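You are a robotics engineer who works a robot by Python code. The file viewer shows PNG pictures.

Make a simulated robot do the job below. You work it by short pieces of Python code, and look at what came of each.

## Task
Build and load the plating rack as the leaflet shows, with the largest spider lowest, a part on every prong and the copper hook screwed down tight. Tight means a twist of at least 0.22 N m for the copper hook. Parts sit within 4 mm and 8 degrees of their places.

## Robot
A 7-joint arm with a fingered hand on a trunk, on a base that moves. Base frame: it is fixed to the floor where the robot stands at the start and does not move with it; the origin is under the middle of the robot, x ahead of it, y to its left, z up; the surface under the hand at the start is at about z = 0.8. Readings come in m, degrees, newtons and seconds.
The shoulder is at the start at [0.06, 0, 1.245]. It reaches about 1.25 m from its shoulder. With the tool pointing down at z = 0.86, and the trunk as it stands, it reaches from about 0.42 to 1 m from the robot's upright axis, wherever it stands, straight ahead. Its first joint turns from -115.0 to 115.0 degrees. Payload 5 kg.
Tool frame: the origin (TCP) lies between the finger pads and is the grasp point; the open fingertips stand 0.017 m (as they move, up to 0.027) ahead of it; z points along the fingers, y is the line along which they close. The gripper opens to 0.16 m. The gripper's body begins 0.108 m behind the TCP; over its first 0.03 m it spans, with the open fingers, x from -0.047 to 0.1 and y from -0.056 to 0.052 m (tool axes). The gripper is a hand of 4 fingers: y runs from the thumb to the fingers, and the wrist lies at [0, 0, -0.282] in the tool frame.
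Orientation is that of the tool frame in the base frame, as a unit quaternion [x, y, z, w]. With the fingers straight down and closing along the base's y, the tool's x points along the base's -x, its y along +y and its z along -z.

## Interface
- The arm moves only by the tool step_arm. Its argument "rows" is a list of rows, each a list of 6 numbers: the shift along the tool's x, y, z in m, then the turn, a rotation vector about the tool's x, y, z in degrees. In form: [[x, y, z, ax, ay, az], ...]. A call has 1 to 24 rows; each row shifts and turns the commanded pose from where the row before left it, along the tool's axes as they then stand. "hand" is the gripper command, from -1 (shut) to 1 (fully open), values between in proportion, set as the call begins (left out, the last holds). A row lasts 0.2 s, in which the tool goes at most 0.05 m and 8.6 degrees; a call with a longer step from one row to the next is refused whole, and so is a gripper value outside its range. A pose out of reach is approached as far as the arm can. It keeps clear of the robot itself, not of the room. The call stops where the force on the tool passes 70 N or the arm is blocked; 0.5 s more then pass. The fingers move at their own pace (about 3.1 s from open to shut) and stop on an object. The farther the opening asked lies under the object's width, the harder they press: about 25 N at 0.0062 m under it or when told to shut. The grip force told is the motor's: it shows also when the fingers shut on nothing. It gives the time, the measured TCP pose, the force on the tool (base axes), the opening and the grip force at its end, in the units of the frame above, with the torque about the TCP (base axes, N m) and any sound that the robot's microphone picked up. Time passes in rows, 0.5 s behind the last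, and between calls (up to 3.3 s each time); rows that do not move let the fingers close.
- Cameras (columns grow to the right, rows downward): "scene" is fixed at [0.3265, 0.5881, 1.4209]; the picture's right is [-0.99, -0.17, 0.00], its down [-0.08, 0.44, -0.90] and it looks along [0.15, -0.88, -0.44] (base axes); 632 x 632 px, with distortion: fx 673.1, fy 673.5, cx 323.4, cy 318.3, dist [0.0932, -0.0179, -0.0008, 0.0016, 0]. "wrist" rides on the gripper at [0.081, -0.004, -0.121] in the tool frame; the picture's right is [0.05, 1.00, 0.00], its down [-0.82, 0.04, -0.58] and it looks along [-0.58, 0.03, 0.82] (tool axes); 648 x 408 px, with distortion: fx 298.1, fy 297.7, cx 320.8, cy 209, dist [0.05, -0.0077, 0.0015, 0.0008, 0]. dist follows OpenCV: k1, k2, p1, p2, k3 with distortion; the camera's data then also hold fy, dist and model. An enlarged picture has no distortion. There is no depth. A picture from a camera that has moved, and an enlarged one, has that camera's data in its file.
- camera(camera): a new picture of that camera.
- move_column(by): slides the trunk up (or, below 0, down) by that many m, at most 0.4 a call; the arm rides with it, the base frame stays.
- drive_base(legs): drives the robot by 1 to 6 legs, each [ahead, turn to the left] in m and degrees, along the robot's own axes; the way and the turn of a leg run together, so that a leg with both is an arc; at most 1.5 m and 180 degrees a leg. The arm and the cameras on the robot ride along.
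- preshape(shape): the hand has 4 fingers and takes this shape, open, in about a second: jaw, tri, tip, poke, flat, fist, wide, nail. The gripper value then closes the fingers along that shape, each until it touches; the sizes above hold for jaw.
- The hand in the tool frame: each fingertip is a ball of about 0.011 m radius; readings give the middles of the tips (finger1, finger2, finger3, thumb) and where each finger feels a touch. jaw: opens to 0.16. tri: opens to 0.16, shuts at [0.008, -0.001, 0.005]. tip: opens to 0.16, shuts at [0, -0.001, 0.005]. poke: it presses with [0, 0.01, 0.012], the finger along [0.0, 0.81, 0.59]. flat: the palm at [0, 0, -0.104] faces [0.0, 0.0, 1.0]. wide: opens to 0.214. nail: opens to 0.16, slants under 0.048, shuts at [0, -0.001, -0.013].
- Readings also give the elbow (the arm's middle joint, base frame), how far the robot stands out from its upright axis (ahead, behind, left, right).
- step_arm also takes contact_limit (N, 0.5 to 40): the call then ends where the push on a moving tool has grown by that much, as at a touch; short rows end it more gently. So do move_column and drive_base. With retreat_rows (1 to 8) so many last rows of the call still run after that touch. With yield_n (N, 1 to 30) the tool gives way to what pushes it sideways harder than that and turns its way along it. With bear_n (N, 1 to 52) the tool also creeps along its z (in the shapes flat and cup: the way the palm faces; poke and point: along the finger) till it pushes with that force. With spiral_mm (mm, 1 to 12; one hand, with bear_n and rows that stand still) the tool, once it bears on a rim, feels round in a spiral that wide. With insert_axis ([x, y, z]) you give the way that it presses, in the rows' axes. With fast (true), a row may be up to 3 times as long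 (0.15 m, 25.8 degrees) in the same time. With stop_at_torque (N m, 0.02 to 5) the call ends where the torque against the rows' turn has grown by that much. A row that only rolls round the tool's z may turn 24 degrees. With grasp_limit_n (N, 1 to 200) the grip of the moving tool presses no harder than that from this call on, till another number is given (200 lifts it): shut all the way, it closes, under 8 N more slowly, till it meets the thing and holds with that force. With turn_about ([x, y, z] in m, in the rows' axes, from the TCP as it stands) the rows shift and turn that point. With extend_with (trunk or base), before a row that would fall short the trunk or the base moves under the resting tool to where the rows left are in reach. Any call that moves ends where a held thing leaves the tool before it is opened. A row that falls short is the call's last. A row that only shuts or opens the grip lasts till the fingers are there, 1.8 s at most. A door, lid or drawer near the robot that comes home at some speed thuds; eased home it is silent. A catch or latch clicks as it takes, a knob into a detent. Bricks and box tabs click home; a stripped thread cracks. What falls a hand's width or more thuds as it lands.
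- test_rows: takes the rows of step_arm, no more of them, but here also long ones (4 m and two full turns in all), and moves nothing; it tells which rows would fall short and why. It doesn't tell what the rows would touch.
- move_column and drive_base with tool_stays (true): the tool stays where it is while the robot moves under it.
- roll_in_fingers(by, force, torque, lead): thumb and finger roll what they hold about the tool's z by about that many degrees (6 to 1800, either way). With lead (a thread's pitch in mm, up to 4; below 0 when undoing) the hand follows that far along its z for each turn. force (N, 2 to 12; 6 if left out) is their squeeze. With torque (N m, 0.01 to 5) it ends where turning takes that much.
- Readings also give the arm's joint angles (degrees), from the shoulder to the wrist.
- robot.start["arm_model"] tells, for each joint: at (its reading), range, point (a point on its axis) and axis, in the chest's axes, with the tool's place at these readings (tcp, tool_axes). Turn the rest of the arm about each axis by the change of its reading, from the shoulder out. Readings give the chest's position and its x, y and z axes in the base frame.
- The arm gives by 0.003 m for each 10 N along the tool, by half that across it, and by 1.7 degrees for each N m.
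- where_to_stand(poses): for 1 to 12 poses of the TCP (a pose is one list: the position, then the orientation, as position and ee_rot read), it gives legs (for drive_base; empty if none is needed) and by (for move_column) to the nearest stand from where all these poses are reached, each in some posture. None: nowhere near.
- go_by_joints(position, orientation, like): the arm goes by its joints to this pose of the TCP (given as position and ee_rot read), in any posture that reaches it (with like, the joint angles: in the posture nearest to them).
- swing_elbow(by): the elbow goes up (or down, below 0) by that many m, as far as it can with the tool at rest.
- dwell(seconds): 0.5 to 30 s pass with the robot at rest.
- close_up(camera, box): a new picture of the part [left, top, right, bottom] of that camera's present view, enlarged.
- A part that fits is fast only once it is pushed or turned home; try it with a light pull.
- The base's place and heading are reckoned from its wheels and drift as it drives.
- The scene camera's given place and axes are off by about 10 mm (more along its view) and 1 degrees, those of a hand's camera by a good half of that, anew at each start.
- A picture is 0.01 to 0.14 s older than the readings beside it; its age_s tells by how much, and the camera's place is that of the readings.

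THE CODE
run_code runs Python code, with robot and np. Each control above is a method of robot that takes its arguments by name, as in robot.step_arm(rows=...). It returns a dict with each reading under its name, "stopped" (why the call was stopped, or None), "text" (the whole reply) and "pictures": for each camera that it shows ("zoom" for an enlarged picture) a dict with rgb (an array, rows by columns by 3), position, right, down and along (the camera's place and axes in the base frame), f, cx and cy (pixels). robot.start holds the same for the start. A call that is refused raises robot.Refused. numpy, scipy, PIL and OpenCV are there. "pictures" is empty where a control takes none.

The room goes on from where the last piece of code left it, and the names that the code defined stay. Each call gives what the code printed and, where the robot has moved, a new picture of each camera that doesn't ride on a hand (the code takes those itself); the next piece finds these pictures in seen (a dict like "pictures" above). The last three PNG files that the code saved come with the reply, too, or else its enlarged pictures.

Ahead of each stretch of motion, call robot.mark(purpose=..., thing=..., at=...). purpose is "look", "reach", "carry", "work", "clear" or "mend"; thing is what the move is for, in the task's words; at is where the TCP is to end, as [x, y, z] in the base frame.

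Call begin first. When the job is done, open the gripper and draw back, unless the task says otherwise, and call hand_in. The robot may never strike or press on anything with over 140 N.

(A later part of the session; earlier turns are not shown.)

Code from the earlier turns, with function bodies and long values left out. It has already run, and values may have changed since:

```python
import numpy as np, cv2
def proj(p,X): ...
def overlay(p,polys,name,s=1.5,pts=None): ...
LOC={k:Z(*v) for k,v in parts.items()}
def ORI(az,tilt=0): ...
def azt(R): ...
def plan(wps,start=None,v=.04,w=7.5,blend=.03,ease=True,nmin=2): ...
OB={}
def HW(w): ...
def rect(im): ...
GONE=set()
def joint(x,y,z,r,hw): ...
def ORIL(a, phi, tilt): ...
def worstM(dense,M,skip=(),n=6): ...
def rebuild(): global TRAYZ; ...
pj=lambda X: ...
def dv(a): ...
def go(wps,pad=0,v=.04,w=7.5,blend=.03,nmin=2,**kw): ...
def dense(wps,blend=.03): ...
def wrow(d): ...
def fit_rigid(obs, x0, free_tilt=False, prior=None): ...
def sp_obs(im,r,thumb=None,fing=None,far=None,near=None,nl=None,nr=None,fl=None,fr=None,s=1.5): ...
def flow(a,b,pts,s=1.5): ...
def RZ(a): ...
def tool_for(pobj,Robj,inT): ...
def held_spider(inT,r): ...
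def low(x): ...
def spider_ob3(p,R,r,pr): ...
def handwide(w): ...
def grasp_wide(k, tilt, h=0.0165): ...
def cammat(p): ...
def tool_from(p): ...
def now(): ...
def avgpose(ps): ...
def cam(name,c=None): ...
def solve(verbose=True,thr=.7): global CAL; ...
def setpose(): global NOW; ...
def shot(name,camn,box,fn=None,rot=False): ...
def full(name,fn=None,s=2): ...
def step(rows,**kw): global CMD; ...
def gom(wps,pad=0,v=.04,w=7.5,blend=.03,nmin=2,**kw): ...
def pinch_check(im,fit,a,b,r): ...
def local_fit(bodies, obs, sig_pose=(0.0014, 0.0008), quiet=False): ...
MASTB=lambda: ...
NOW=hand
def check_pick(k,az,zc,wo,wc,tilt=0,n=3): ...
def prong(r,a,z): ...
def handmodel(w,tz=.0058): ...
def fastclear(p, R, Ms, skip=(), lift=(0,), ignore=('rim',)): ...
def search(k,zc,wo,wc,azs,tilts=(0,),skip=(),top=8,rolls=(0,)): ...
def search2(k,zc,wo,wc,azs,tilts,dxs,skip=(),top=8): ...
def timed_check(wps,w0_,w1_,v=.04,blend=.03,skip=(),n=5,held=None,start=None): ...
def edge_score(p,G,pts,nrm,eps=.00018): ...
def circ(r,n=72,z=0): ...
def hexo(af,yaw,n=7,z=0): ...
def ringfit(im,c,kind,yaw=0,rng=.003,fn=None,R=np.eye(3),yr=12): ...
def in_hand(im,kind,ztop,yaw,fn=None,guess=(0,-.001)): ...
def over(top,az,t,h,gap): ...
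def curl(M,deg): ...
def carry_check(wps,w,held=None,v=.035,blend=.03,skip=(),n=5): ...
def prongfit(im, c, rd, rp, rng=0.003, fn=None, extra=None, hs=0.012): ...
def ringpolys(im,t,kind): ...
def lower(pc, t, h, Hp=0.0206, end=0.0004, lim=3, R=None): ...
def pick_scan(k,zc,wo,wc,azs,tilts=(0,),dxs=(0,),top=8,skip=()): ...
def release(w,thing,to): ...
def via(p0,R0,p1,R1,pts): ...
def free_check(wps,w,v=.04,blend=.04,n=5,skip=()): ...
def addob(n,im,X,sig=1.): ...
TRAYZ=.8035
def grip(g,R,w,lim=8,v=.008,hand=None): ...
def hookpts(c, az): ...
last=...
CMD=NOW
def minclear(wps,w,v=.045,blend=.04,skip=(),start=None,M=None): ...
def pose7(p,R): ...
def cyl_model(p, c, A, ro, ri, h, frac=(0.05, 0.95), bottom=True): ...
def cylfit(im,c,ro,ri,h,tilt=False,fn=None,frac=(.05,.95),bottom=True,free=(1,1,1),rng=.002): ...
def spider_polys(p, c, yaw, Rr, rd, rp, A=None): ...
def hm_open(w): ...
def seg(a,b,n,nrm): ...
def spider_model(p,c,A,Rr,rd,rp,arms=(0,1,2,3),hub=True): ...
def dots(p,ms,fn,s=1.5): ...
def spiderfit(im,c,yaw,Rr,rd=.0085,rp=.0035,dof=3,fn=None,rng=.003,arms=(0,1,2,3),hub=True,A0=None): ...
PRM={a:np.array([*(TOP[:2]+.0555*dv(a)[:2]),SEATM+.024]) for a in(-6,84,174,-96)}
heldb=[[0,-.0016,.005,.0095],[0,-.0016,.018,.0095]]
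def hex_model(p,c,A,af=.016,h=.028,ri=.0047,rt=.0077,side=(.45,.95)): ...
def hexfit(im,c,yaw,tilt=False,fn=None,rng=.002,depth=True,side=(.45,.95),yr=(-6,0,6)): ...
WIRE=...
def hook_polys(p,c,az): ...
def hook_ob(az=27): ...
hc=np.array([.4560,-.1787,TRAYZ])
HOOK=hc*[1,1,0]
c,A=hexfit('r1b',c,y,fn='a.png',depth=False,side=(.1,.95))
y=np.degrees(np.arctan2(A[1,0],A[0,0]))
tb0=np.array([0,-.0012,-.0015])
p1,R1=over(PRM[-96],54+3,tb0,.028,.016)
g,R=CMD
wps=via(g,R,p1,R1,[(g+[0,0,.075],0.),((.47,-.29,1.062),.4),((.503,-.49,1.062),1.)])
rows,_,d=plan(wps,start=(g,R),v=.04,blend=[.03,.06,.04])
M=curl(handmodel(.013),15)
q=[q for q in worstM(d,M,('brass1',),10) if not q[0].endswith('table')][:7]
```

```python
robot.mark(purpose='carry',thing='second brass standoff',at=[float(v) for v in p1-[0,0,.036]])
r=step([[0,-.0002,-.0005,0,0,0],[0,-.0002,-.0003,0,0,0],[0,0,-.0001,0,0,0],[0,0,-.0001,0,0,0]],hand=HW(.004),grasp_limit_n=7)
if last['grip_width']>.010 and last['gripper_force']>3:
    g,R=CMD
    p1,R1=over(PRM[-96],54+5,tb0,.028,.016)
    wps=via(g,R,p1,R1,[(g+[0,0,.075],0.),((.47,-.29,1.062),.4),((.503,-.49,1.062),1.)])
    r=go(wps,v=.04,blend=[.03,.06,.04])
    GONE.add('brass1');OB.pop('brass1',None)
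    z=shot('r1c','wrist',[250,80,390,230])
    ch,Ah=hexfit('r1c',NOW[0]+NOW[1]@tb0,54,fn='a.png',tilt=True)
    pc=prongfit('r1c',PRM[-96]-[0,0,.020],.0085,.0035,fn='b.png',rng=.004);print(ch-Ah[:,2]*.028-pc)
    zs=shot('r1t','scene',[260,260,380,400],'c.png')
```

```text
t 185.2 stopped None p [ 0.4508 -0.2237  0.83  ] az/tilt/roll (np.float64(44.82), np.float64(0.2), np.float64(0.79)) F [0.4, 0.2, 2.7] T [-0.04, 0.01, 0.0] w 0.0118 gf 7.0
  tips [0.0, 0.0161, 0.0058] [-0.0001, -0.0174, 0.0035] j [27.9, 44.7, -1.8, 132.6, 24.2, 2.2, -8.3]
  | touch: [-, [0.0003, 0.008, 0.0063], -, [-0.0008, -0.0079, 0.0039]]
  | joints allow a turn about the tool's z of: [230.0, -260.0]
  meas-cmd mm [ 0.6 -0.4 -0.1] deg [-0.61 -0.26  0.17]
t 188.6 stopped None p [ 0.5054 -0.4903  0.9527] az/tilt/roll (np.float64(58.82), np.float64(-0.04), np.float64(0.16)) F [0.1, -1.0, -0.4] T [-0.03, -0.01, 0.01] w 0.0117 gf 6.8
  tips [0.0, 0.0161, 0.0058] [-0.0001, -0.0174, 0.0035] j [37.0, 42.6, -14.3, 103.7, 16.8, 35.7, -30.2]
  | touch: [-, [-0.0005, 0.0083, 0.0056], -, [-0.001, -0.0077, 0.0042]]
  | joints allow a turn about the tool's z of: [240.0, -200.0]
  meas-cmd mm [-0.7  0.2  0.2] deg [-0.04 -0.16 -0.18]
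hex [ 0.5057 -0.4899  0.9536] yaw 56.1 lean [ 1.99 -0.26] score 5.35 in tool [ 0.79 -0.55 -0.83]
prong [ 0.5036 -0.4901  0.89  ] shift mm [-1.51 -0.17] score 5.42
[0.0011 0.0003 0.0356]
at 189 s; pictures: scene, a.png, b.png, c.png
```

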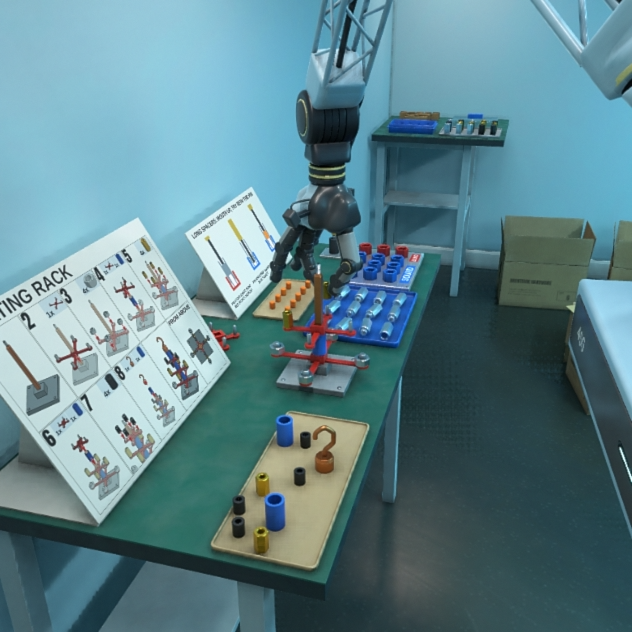

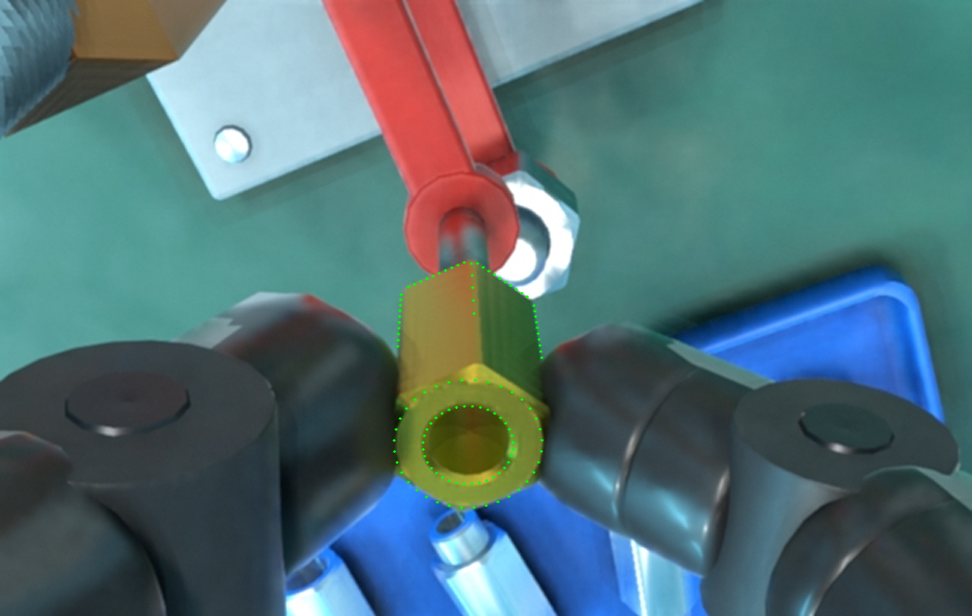

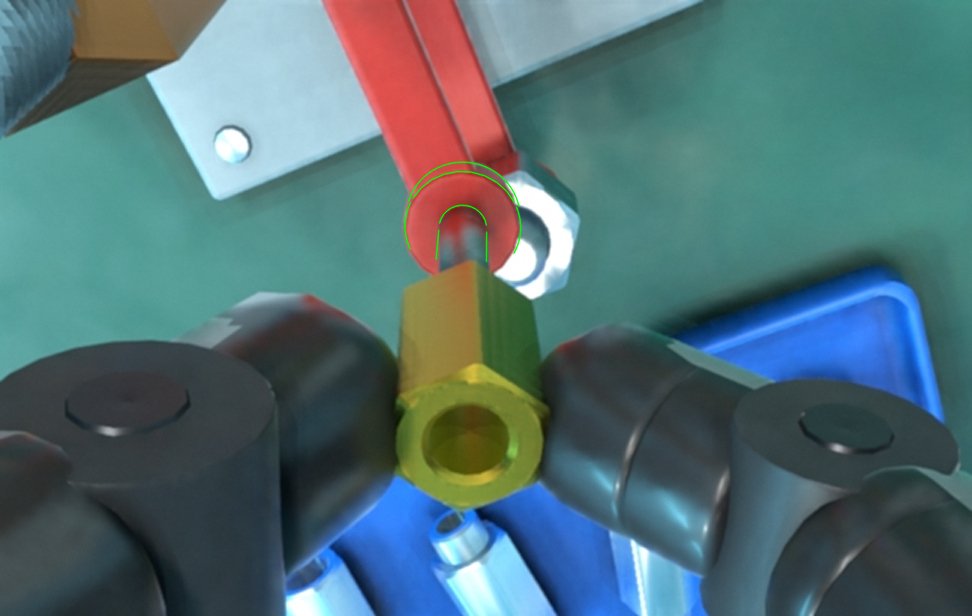

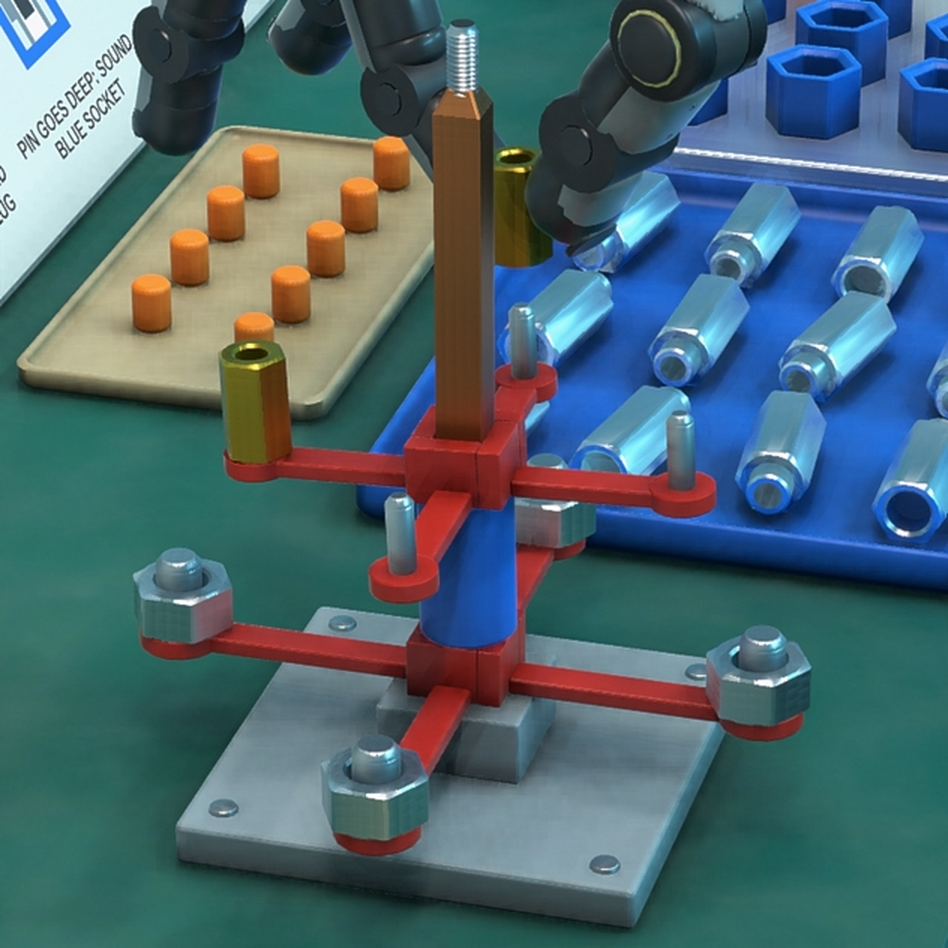

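```python
def eff(ch,Ah,h,f=.8):
    # top centre of an upright part whose foot is where this one's is
    return NOW[1].T@(ch-Ah[:,2]*h*f+[0,0,h*f]-NOW[0])
te=eff(ch,Ah,.028);print(te)
r=lower(pc-.0003*dv(58),te,.028,Hp=.020,end=-.0003,lim=3)
z=shot('r1e','wrist',[250,100,390,230])
ch,Ah=hexfit('r1e',NOW[0]+NOW[1]@te,52,fn='a.png',tilt=True)
zs=shot('r1u','scene',[290,270,370,360],'c.png')
```

```text
[ 0.0005 -0.0013 -0.0008]
t 190.9 stopped None p [ 0.505  -0.4899  0.9169] az/tilt/roll (np.float64(58.82), np.float64(-0.09), np.float64(0.31)) F [-0.5, -0.7, -0.4] T [0.0, -0.01, 0.01] w 0.0117 gf 7.3
  tips [0.0, 0.0161, 0.0058] [-0.0001, -0.0174, 0.0035] j [38.0, 45.7, -13.0, 103.5, 17.6, 32.7, -31.0]
  | mean force: [-0.28, -0.15, -0.31]
  | touch: [-, [-0.0003, 0.0085, 0.0056], -, [-0.0012, -0.0076, 0.0042]]
  | joints allow a turn about the tool's z of: [240.0, -200.0]
  meas-cmd mm [0.5 1.2 0.3] deg [-0.09 -0.31 -0.18]
hex [ 0.5045 -0.4898  0.9184] yaw 57.9 lean [ 1.94 -0.94] score 5.62 in tool [ 0.8  -0.45 -1.05]
at 191 s; pictures: scene, a.png, c.png
```

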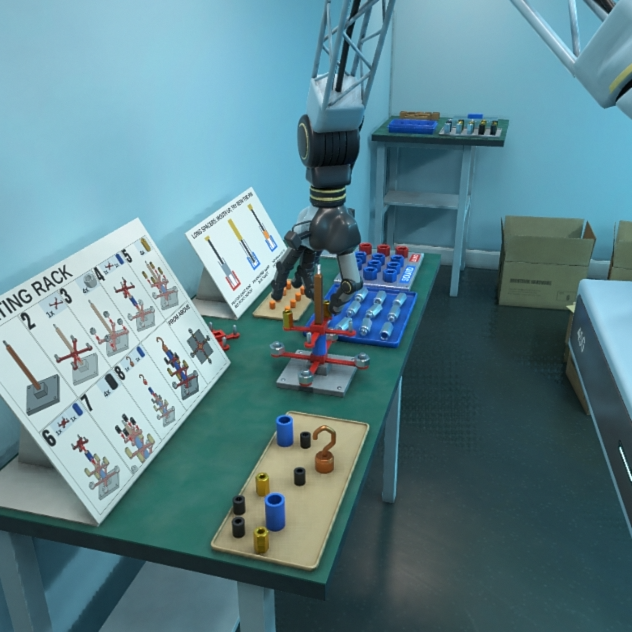

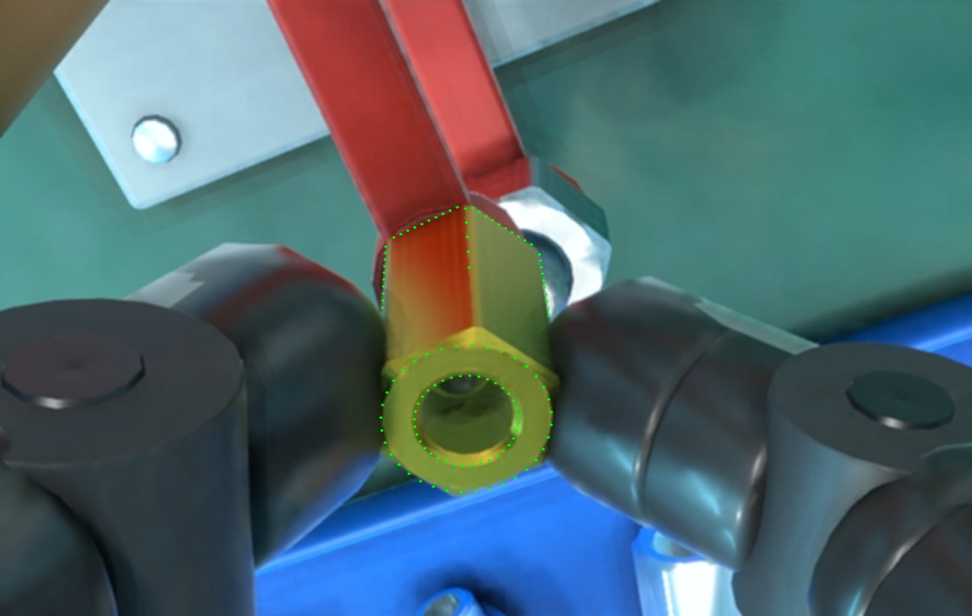

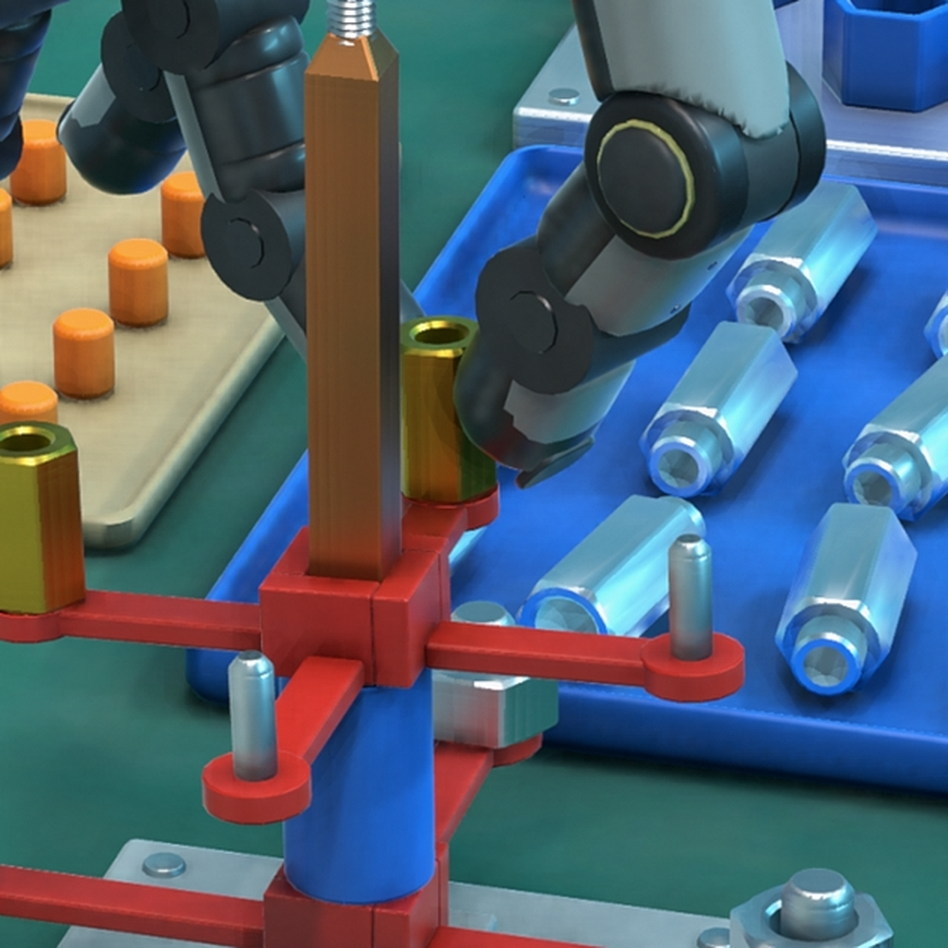

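```python
release(.025,'second brass standoff',NOW[0]+[0,0,.13])
OB['b-96']=[(PRM[-96][0],PRM[-96][1],.0093,.89,.9185)]
_hm0=handmodel
def handmodel(w,tz=.0058):
    M=_hm0(w,tz);k=float(np.clip((.036-w)/.03,0,1));a=np.radians(11*k);c,s=np.cos(a),np.sin(a)
    for n,x in(('f1',.03),('f3',-.03)):
        M0=_hm0(.05)[n] if w>.018 else M[n]
        if w>.018: c,s=1,0
        A=np.array([[x+e,.1355,-.0144,.0015] for e in(-.007,0,.007)]);y=A[:,1]-.037;z=A[:,2]+.106;A[:,1]=.037+y*c-z*s;A[:,2]=-.106+y*s+z*c
        M[n]=np.vstack([M0,A])
    return M
p0,R0=CMD
R1=ORI(69);p1=np.array([*LOC['brass2'][:2],.868])-R1@[0,-.0015,0]
wps=via(p0,R0,p1,R1,[(p0+[0,0,.135],0.),((.515,-.36,1.05),.4),((.527,-.13,.92),1.)])
rows=free_check(wps,.025,v=.048,blend=[.035,.06,.04],n=8,skip=('b-96',))
q=minclear(wps,.025,blend=[.035,.06,.04],skip=('b-96','Mr'))
if q[0][1]>8:
    robot.mark(purpose='reach',thing='third brass standoff',at=[float(p1[0]),float(p1[1]),.831])
    r=step(rows)
    z=shot('r2a','wrist',[220,60,420,220])
    c,A=hexfit('r2a',[*LOC['brass2'][:2],TRAYZ+.028],9,fn='a.png',depth=False,rng=.003,side=(.1,.95));y=np.degrees(np.arctan2(A[1,0],A[0,0]))
    im=full('wrist','w.png')
```

```text
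t 192.4 stopped None p [ 0.505  -0.4899  0.9169] az/tilt/roll (np.float64(58.82), np.float64(-0.09), np.float64(0.31)) F [-0.7, -1.0, 0.2] T [0.01, -0.01, 0.02] w 0.0239 gf 0.0
  tips [-0.0004, 0.023, 0.0069] [0.0004, -0.0251, 0.0034] j [38.0, 45.7, -13.0, 103.5, 17.6, 32.7, -31.0]
  | mean force: [0.1, -0.07, -0.16]
  | joints allow a turn about the tool's z of: [240.0, -200.0]
  meas-cmd mm [0.5 1.2 0.3] deg [-0.09 -0.31 -0.18]
14 rows [('th-Mr', 9.1), ('f2-Mr', 9.2), ('palm-mast', 14.6), ('th-brass2', 22.9), ('f2-brass2', 23.7), ('th-blue3', 26.3), ('f2-mast', 26.5), ('th-mast', 29.3)]
t 195.6 stopped None p [ 0.5303 -0.1149  0.866 ] az/tilt/roll (np.float64(68.81), np.float64(0.16), np.float64(0.03)) F [0.4, 0.2, -0.7] T [0.01, -0.01, 0.02] w 0.024 gf 0.0
  tips [-0.0004, 0.023, 0.0069] [0.0004, -0.0251, 0.0034] j [9.2, 40.9, -5.1, 128.9, 17.7, 10.9, -9.4]
  | joints allow a turn about the tool's z of: [230.0, -250.0]
  meas-cmd mm [ 1.   0.5 -2. ] deg [-0.16  0.03 -0.19]
hex [ 0.5285 -0.113   0.8315] yaw 7.7 lean [0. 0.] score 5.63 in tool [ 1.88 -2.47 35.71]
at 196 s; pictures: scene, a.png, w.png
```

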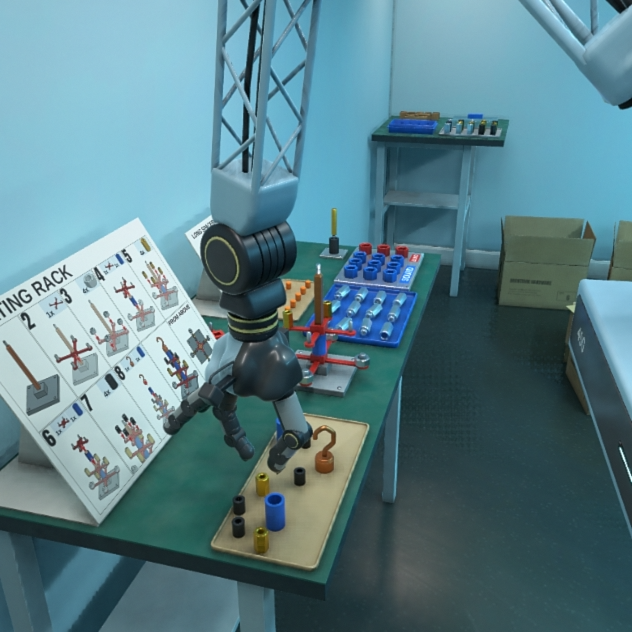

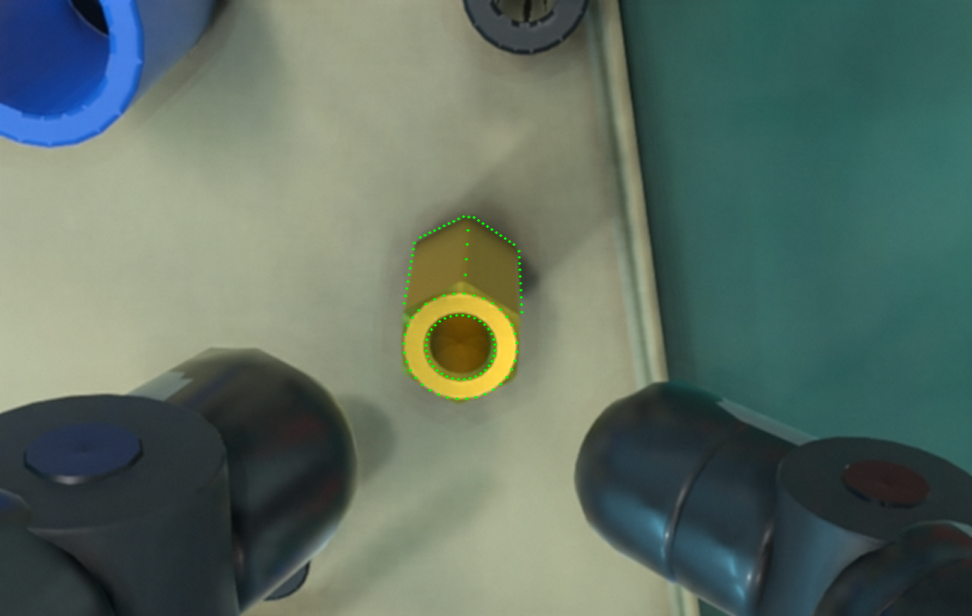

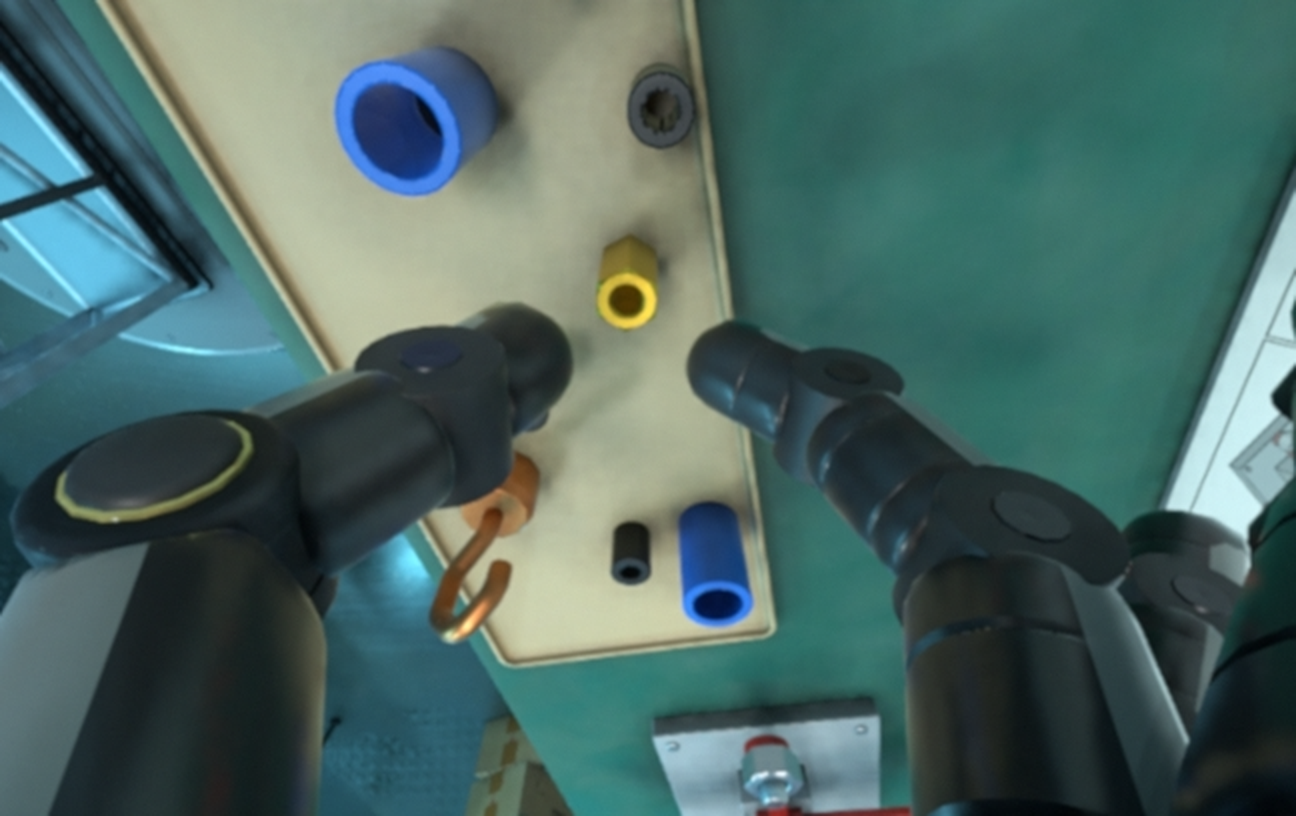

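```python
def yawof(A): return float(np.degrees(np.arctan2(A[1,0],A[0,0])))
def pinch_here(d,w,lim=7,want=(0,-.0014)):
    e=np.array([d[0]-want[0],d[1]-want[1]]);e=np.clip(e,-.003,.003)
    return step([[float(e[0]*.6),float(e[1]*.6),0,0,0,0],[float(e[0]*.4),float(e[1]*.4),0,0,0,0],[0,0,.0001,0,0,0],[0,0,-.0001,0,0,0]],hand=HW(w),grasp_limit_n=lim)
R=ORI(68);g=np.array([c[0],c[1],.8300])-R@[0,-.0014,0]
r=gom([(g,R)],v=.016)
z=shot('r2b','wrist',[250,100,390,230])
c,A=hexfit('r2b',c,y,fn='c.png',depth=False,side=(.1,.95));y=yawof(A);d=NOW[1].T@(c-NOW[0])
dy=(y-azt(NOW[1])[0]+30)%60-30
p1,R1=over(PRM[84],114-dy,tb0,.028,.016);g,R=CMD
wps=via(g,R,p1,R1,[(g+[0,0,.07],0.),((.522,-.25,.955),.7)])
rows,_,dd=plan(wps,start=(g,R),v=.04,blend=[.03,.06]);M=curl(handmodel(.013),15);M['held']=np.array(heldb)
q=[q for q in worstM(dd,M,('brass2','rim'),10) if not q[0].endswith('table')][:5];print(len(rows),q,dy)
if q[0][1]>5 and np.hypot(d[0],d[1]+.0014)<.003 and not any(last['touch']):
    robot.mark(purpose='carry',thing='third brass standoff',at=[float(v) for v in p1-[0,0,.036]])
    r=pinch_here(d,.004)
    if last['grip_width']>.010 and last['gripper_force']>3:
        r=go(wps,v=.04,blend=[.03,.06])
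        GONE.add('brass2');OB.pop('brass2',None)
        z=shot('r2c','wrist',[250,80,390,230])
        ch,Ah=hexfit('r2c',NOW[0]+NOW[1]@tb0,114,fn='a.png',tilt=True)
        pc=prongfit('r2c',PRM[84]-[0,0,.020],.0085,.0035,fn='b.png',rng=.004);print(ch-Ah[:,2]*.028-pc)
```

```text
t 196.7 stopped None p [ 0.5286 -0.1143  0.8295] az/tilt/roll (np.float64(68.4), np.float64(-0.06), np.float64(-0.09)) F [-0.3, 0.6, -0.1] T [0.0, 0.0, 0.04] w 0.024 gf 0.2
  tips [-0.0004, 0.023, 0.0069] [0.0004, -0.0251, 0.0034] j [10.8, 45.4, -3.2, 127.8, 18.3, 7.3, -9.5]
  | joints allow a turn about the tool's z of: [230.0, -250.0]
  meas-cmd mm [-0.3 -1.1 -1.3] deg [0.02 0.13 0.25]
hex [ 0.5271 -0.1126  0.8315] yaw 11.3 lean [0. 0.] score 5.4 in tool [ 0.86 -2.21 -1.2 ]
11 [('th-blue3', 14.9), ('held-Mr', 15.0), ('th-blk2', 25.4), ('f2-blk3', 25.5), ('held-blk3', 26.2)] 2.891081115429998
Traceback (most recent call last):
  File "code138", line 14, in <module>
    if q[0][1]>5 and np.hypot(d[0],d[1]+.0014)<.003 and not any(last['touch']):
                                                                ~~~~^^^^^^^^^
KeyError: 'touch'
at 197 s; pictures: scene, c.png
```

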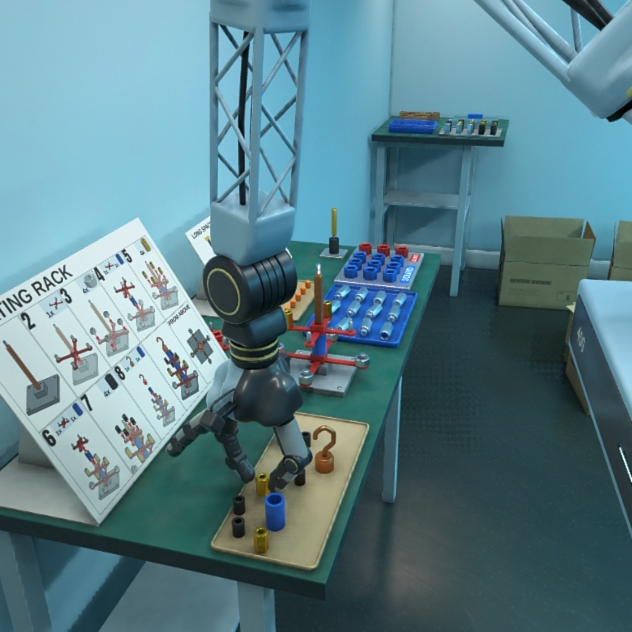

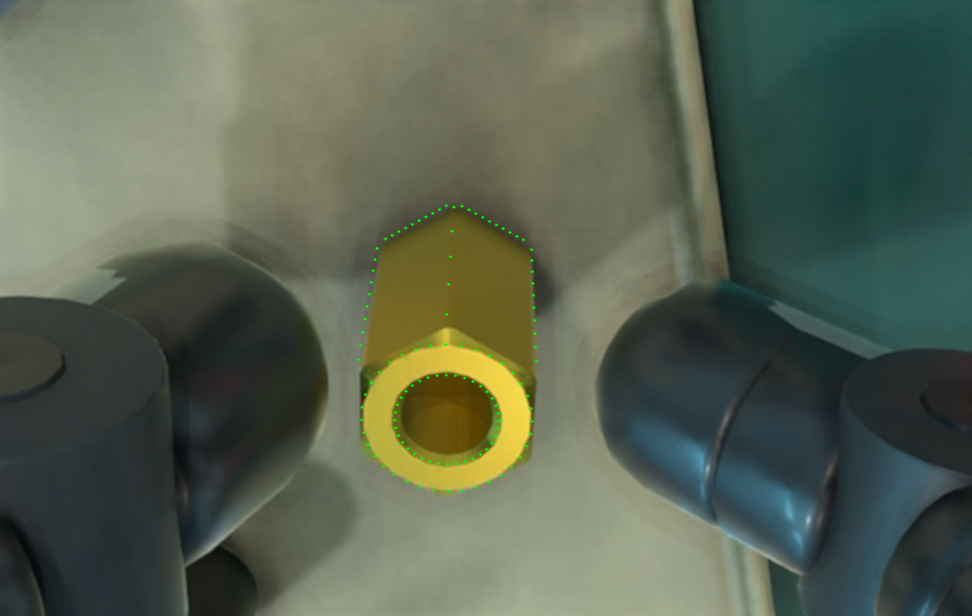

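```python
robot.mark(purpose='carry',thing='third brass standoff',at=[float(v) for v in p1-[0,0,.036]])
r=pinch_here([.0003,-.0022],.004)
if last['grip_width']>.010 and last['gripper_force']>3:
    r=go(wps,v=.04,blend=[.03,.06])
    GONE.add('brass2');OB.pop('brass2',None)
    z=shot('r2c','wrist',[250,80,390,230])
    ch,Ah=hexfit('r2c',NOW[0]+NOW[1]@tb0,114,fn='a.png',tilt=True)
    pc=prongfit('r2c',PRM[84]-[0,0,.020],.0085,.0035,fn='b.png',rng=.004);print(ch-Ah[:,2]*.028-pc)
```

```text
t 198.6 stopped None p [ 0.5301 -0.1139  0.833 ] az/tilt/roll (np.float64(68.4), np.float64(-0.0), np.float64(0.0)) F [-0.4, 0.3, -0.7] T [-0.01, 0.0, -0.01] w 0.0118 gf 7.1
  tips [-0.0006, 0.0174, 0.0062] [0.0, -0.0188, 0.0044] j [10.7, 45.3, -3.2, 127.9, 18.3, 7.2, -9.5]
  | touch: [-, [0.0001, 0.0081, 0.0061], -, [0.0002, -0.0079, 0.0035]]
  | joints allow a turn about the tool's z of: [230.0, -250.0]
  meas-cmd mm [ 1.8 -1.2  2.2] deg [-0.07  0.07  0.25]
t 201.3 stopped None p [ 0.518  -0.3786  0.9517] az/tilt/roll (np.float64(110.78), np.float64(0.16), np.float64(-0.03)) F [-1.0, 0.3, -0.3] T [0.01, 0.02, -0.01] w 0.0117 gf 7.0
  tips [-0.0006, 0.0174, 0.0062] [0.0, -0.0188, 0.0044] j [41.3, 37.0, 2.0, 114.3, -2.6, 28.6, -58.2]
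  | touch: [-, [0.0, 0.0086, 0.0066], -, [0.0002, -0.0079, 0.0039]]
  | joints allow a turn about the tool's z of: [290.0, -170.0]
  meas-cmd mm [ 0.2  0.5 -0.8] deg [-0.16 -0.03 -0.33]
hex [ 0.5168 -0.3798  0.9535] yaw 112.5 lean [0.63 1.44] score 6.22 in tool [-0.28 -1.03 -1.86]
prong [ 0.5154 -0.3786  0.89  ] shift mm [-1.36  0.85] score 5.4
[ 0.0012 -0.0018  0.0356]
at 201 s; pictures: scene, a.png, b.png
```

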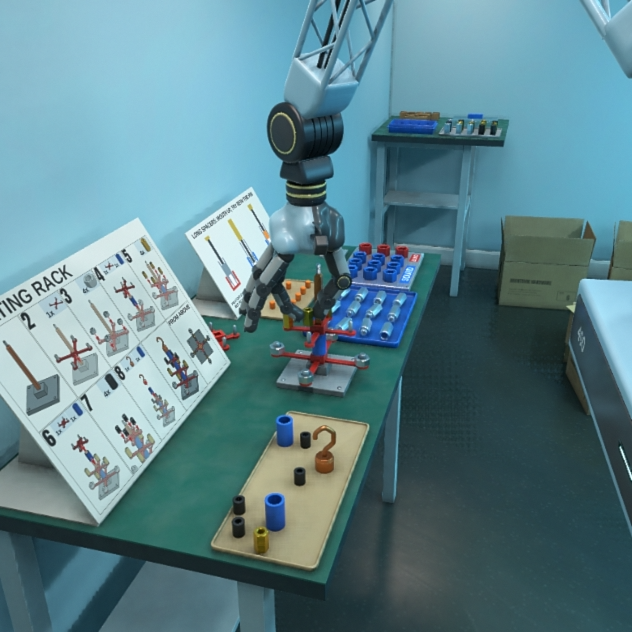

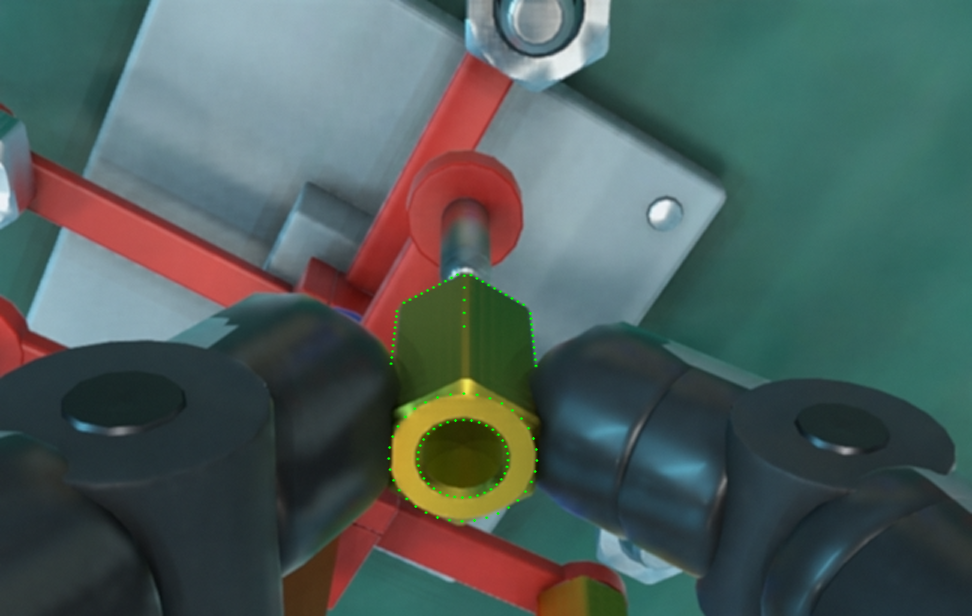

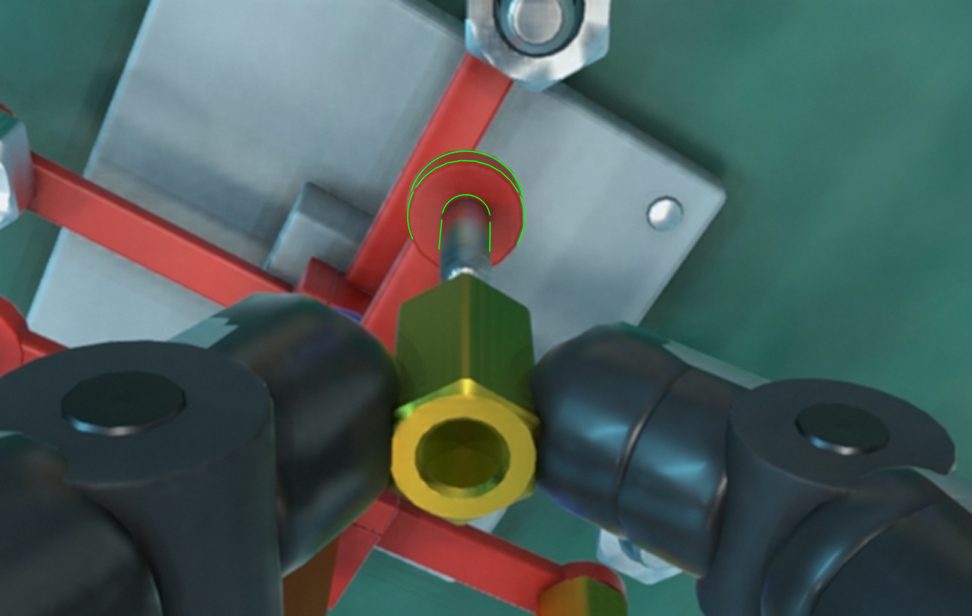

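```python
te=eff(ch,Ah,.028);print(te)
r=lower(pc-.0005*dv(111)-[0,0,.0004],te,.028,Hp=.020,end=-.0003,lim=3)
z=shot('r2e','wrist',[250,100,390,230])
ch,Ah=hexfit('r2e',NOW[0]+NOW[1]@te,112,fn='a.png',tilt=True)
zs=shot('r2u','scene',[270,280,350,370],'c.png')
print('b3');pick_scan('brass3',TRAYZ+.0225,.023,.013,list(range(66,100,4))+list(range(120,152,4))+[185,195,205],top=12,tilts=(0,))
print('b3');pick_scan('brass3',TRAYZ+.0225,.023,.013,list(range(66,100,4))+list(range(120,152,4))+[185,195,205],top=8,tilts=(0,10,20,-10))
```

```text
[-0.0007 -0.0015 -0.0019]
t 203.7 stopped None p [ 0.5173 -0.3776  0.9168] az/tilt/roll (np.float64(111.35), np.float64(0.16), np.float64(-0.03)) F [0.5, 0.3, 0.6] T [0.01, 0.0, 0.06] w 0.0117 gf 6.7
  tips [-0.0006, 0.0174, 0.0062] [0.0, -0.0188, 0.0044] j [41.1, 40.4, 1.9, 114.4, -3.0, 25.1, -58.1]
  | mean force: [0.02, 0.37, 1.26]
  | touch: [-, [0.0004, 0.0082, 0.0056], -, [0.0004, -0.0077, 0.0045]]
  | joints allow a turn about the tool's z of: [290.0, -170.0]
  meas-cmd mm [0.6 0.2 0.6] deg [-0.16 -0.03  0.24]
hex [ 0.5165 -0.3785  0.9193] yaw 112.5 lean [0.6  1.73] score 5.99 in tool [ 0.08 -0.99 -2.46]
b3
    (120, 0, 0, 8.2, 'th-blue3', 8.5, 'th-blue3')
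    (98, 0, 0, 7.1, 'f2-blk4', 11.4, 'f2-blk4')
    (124, 0, 0, 6.2, 'th-blue3', 6.9, 'th-blue3')
    (94, 0, 0, 5.4, 'f2-blk4', 10.5, 'f2-blk4')
    (128, 0, 0, 4.1, 'th-blue3', 5.3, 'th-blue3')
    (90, 0, 0, 3.9, 'f2-blk4', 9.7, 'f2-blk4')
    (86, 0, 0, 2.4, 'f2-blk4', 8.9, 'f2-blk4')
    (132, 0, 0, 2.0, 'th-blue3', 3.7, 'th-blue3')
    (82, 0, 0, 1.0, 'f2-blk4', 8.2, 'f2-blk4')
    (136, 0, 0, -0.1, 'th-blue3', 2.2, 'th-blue3')
    (78, 0, 0, -0.2, 'f2-blk4', 7.6, 'f2-blk4')
    (205, 0, 0, -0.3, 'th-blue3', 2.1, 'th-blue3')
b3
    (120, 0, 0, 8.2, 'th-blue3', 8.5, 'th-blue3')
    (98, 0, 0, 7.1, 'f2-blk4', 11.4, 'f2-blk4')
    (124, 10, 0, 6.8, 'th-blue3', 8.0, 'th-blue3')
    (94, 0, 0, 5.4, 'f2-blk4', 10.5, 'f2-blk4')
    (128, 10, 0, 5.1, 'th-blue3', 6.7, 'th-blue3')
    (90, 10, 0, 4.2, 'f2-blk4', 9.6, 'f2-blk4')
    (132, 10, 0, 3.5, 'th-blue3', 5.4, 'th-blue3')
    (86, 10, 0, 2.7, 'f2-blk4', 8.8, 'f2-blk4')
at 204 s; pictures: scene, a.png, c.png
```

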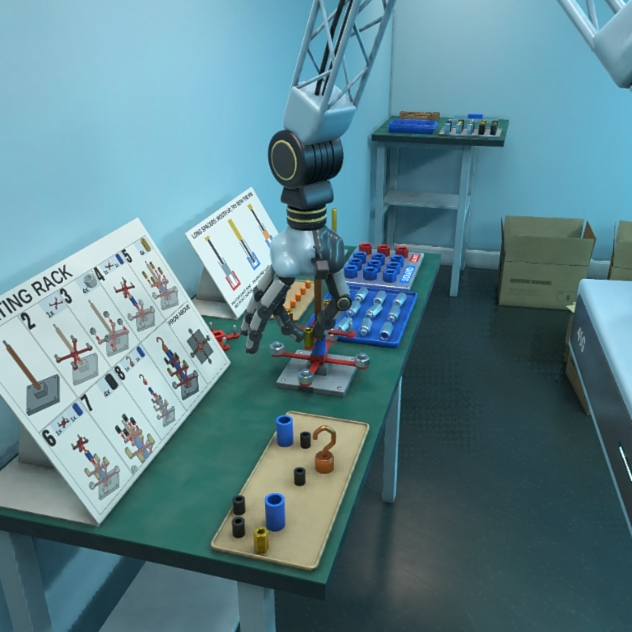

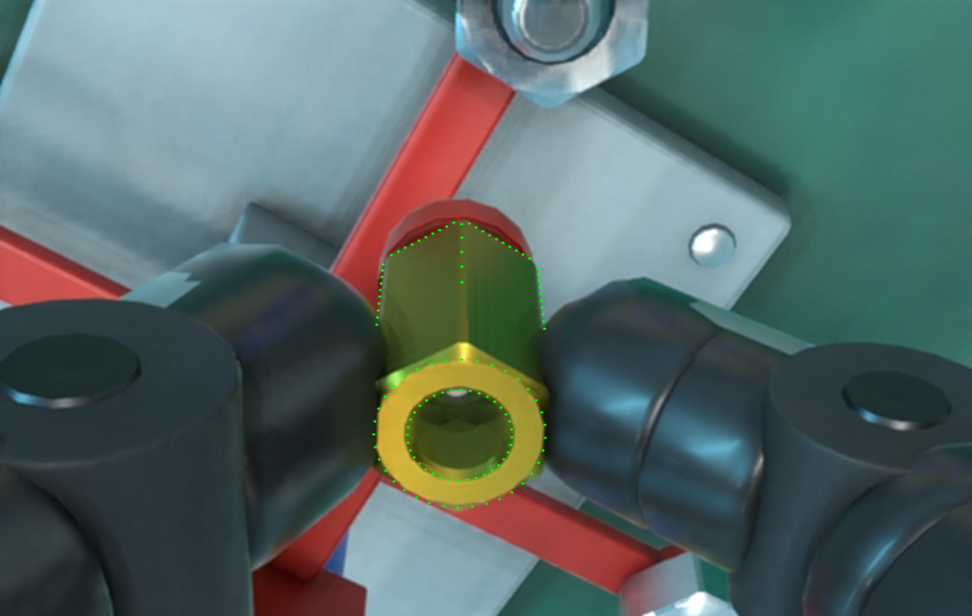

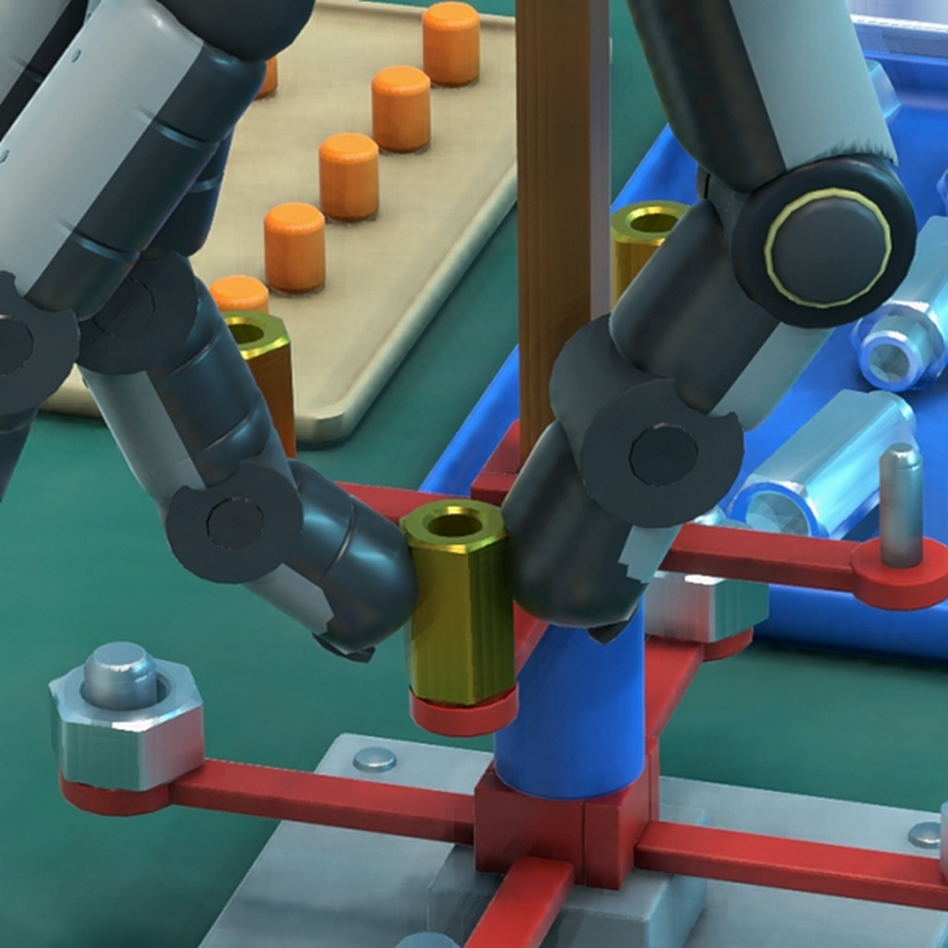

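```python
release(.024,'third brass standoff',NOW[0]+[0,0,.04])
OB['b84']=[(PRM[84][0],PRM[84][1],.0093,.89,.9185)]
p0,R0=CMD
R1=ORI(127);p1=np.array([*LOC['brass3'][:2],.872])-R1@[0,-.0015,0]
wps=via(p0,R0,p1,R1,[(p0+[0,0,.045],0.),((.512,-.20,.95),.5),((.507,-.04,.915),1.)])
rows=free_check(wps,.024,v=.048,blend=[.025,.06,.035],n=8,skip=('b84',))
q=minclear(wps,.024,blend=[.025,.06,.035],skip=('b84','Mr'))
if q[0][1]>8:
    robot.mark(purpose='reach',thing='fourth brass standoff',at=[float(p1[0]),float(p1[1]),.831])
    r=step(rows)
    z=shot('r3a','wrist',[190,60,450,250])
    c,A=hexfit('r3a',[*LOC['brass3'][:2],TRAYZ+.028],15,fn='a.png',depth=False,rng=.003,side=(.1,.95));y=yawof(A)
    cb,_=ringfit('r3a',[*LOC['blue3'][:2],TRAYZ+.04],'blu',fn='b.png')
    im=full('wrist','w.png')
```

```text
t 205.4 stopped None p [ 0.5172 -0.3776  0.9166] az/tilt/roll (np.float64(111.19), np.float64(0.16), np.float64(-0.03)) F [0.1, 0.4, 0.5] T [-0.04, 0.03, 0.02] w 0.0237 gf 0.2
  tips [0.0003, 0.0236, 0.0063] [-0.0007, -0.0254, 0.003] j [41.1, 40.5, 1.9, 114.4, -3.0, 25.1, -58.2]
  | mean force: [-0.11, 0.08, 0.3]
  | joints allow a turn about the tool's z of: [290.0, -170.0]
  meas-cmd mm [0.5 0.2 0.4] deg [-0.16 -0.03  0.08]
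11 rows [('th-Mr', 8.0), ('f2-Mr', 9.2), ('palm-mast', 14.1), ('th-blue3', 15.0), ('th-brass3', 26.4), ('f2-brass3', 27.1), ('th-mast', 30.5), ('th-sp1', 33.7)]
t 208.1 stopped None p [ 0.5057 -0.0183  0.8735] az/tilt/roll (np.float64(126.77), np.float64(-0.21), np.float64(0.15)) F [0.2, 0.2, 0.2] T [0.0, -0.05, 0.01] w 0.0238 gf 0.0
  tips [0.0003, 0.0236, 0.0063] [-0.0007, -0.0254, 0.003] j [3.2, 38.9, 0.8, 134.0, -2.4, 7.2, -37.0]
  | joints allow a turn about the tool's z of: [280.0, -200.0]
  meas-cmd mm [-1.4 -1.5  1.5] deg [ 0.26  0.   -0.23]
hex [ 0.5037 -0.0176  0.8315] yaw 13.9 lean [0. 0.] score 4.5 in tool [ 1.65 -1.75 42.29]
ring [ 0.497  -0.0599  0.8435] shift mm [-1.87  0.57] yaw 1.1 score 2.14
at 208 s; pictures: scene, a.png, b.png, w.png
```

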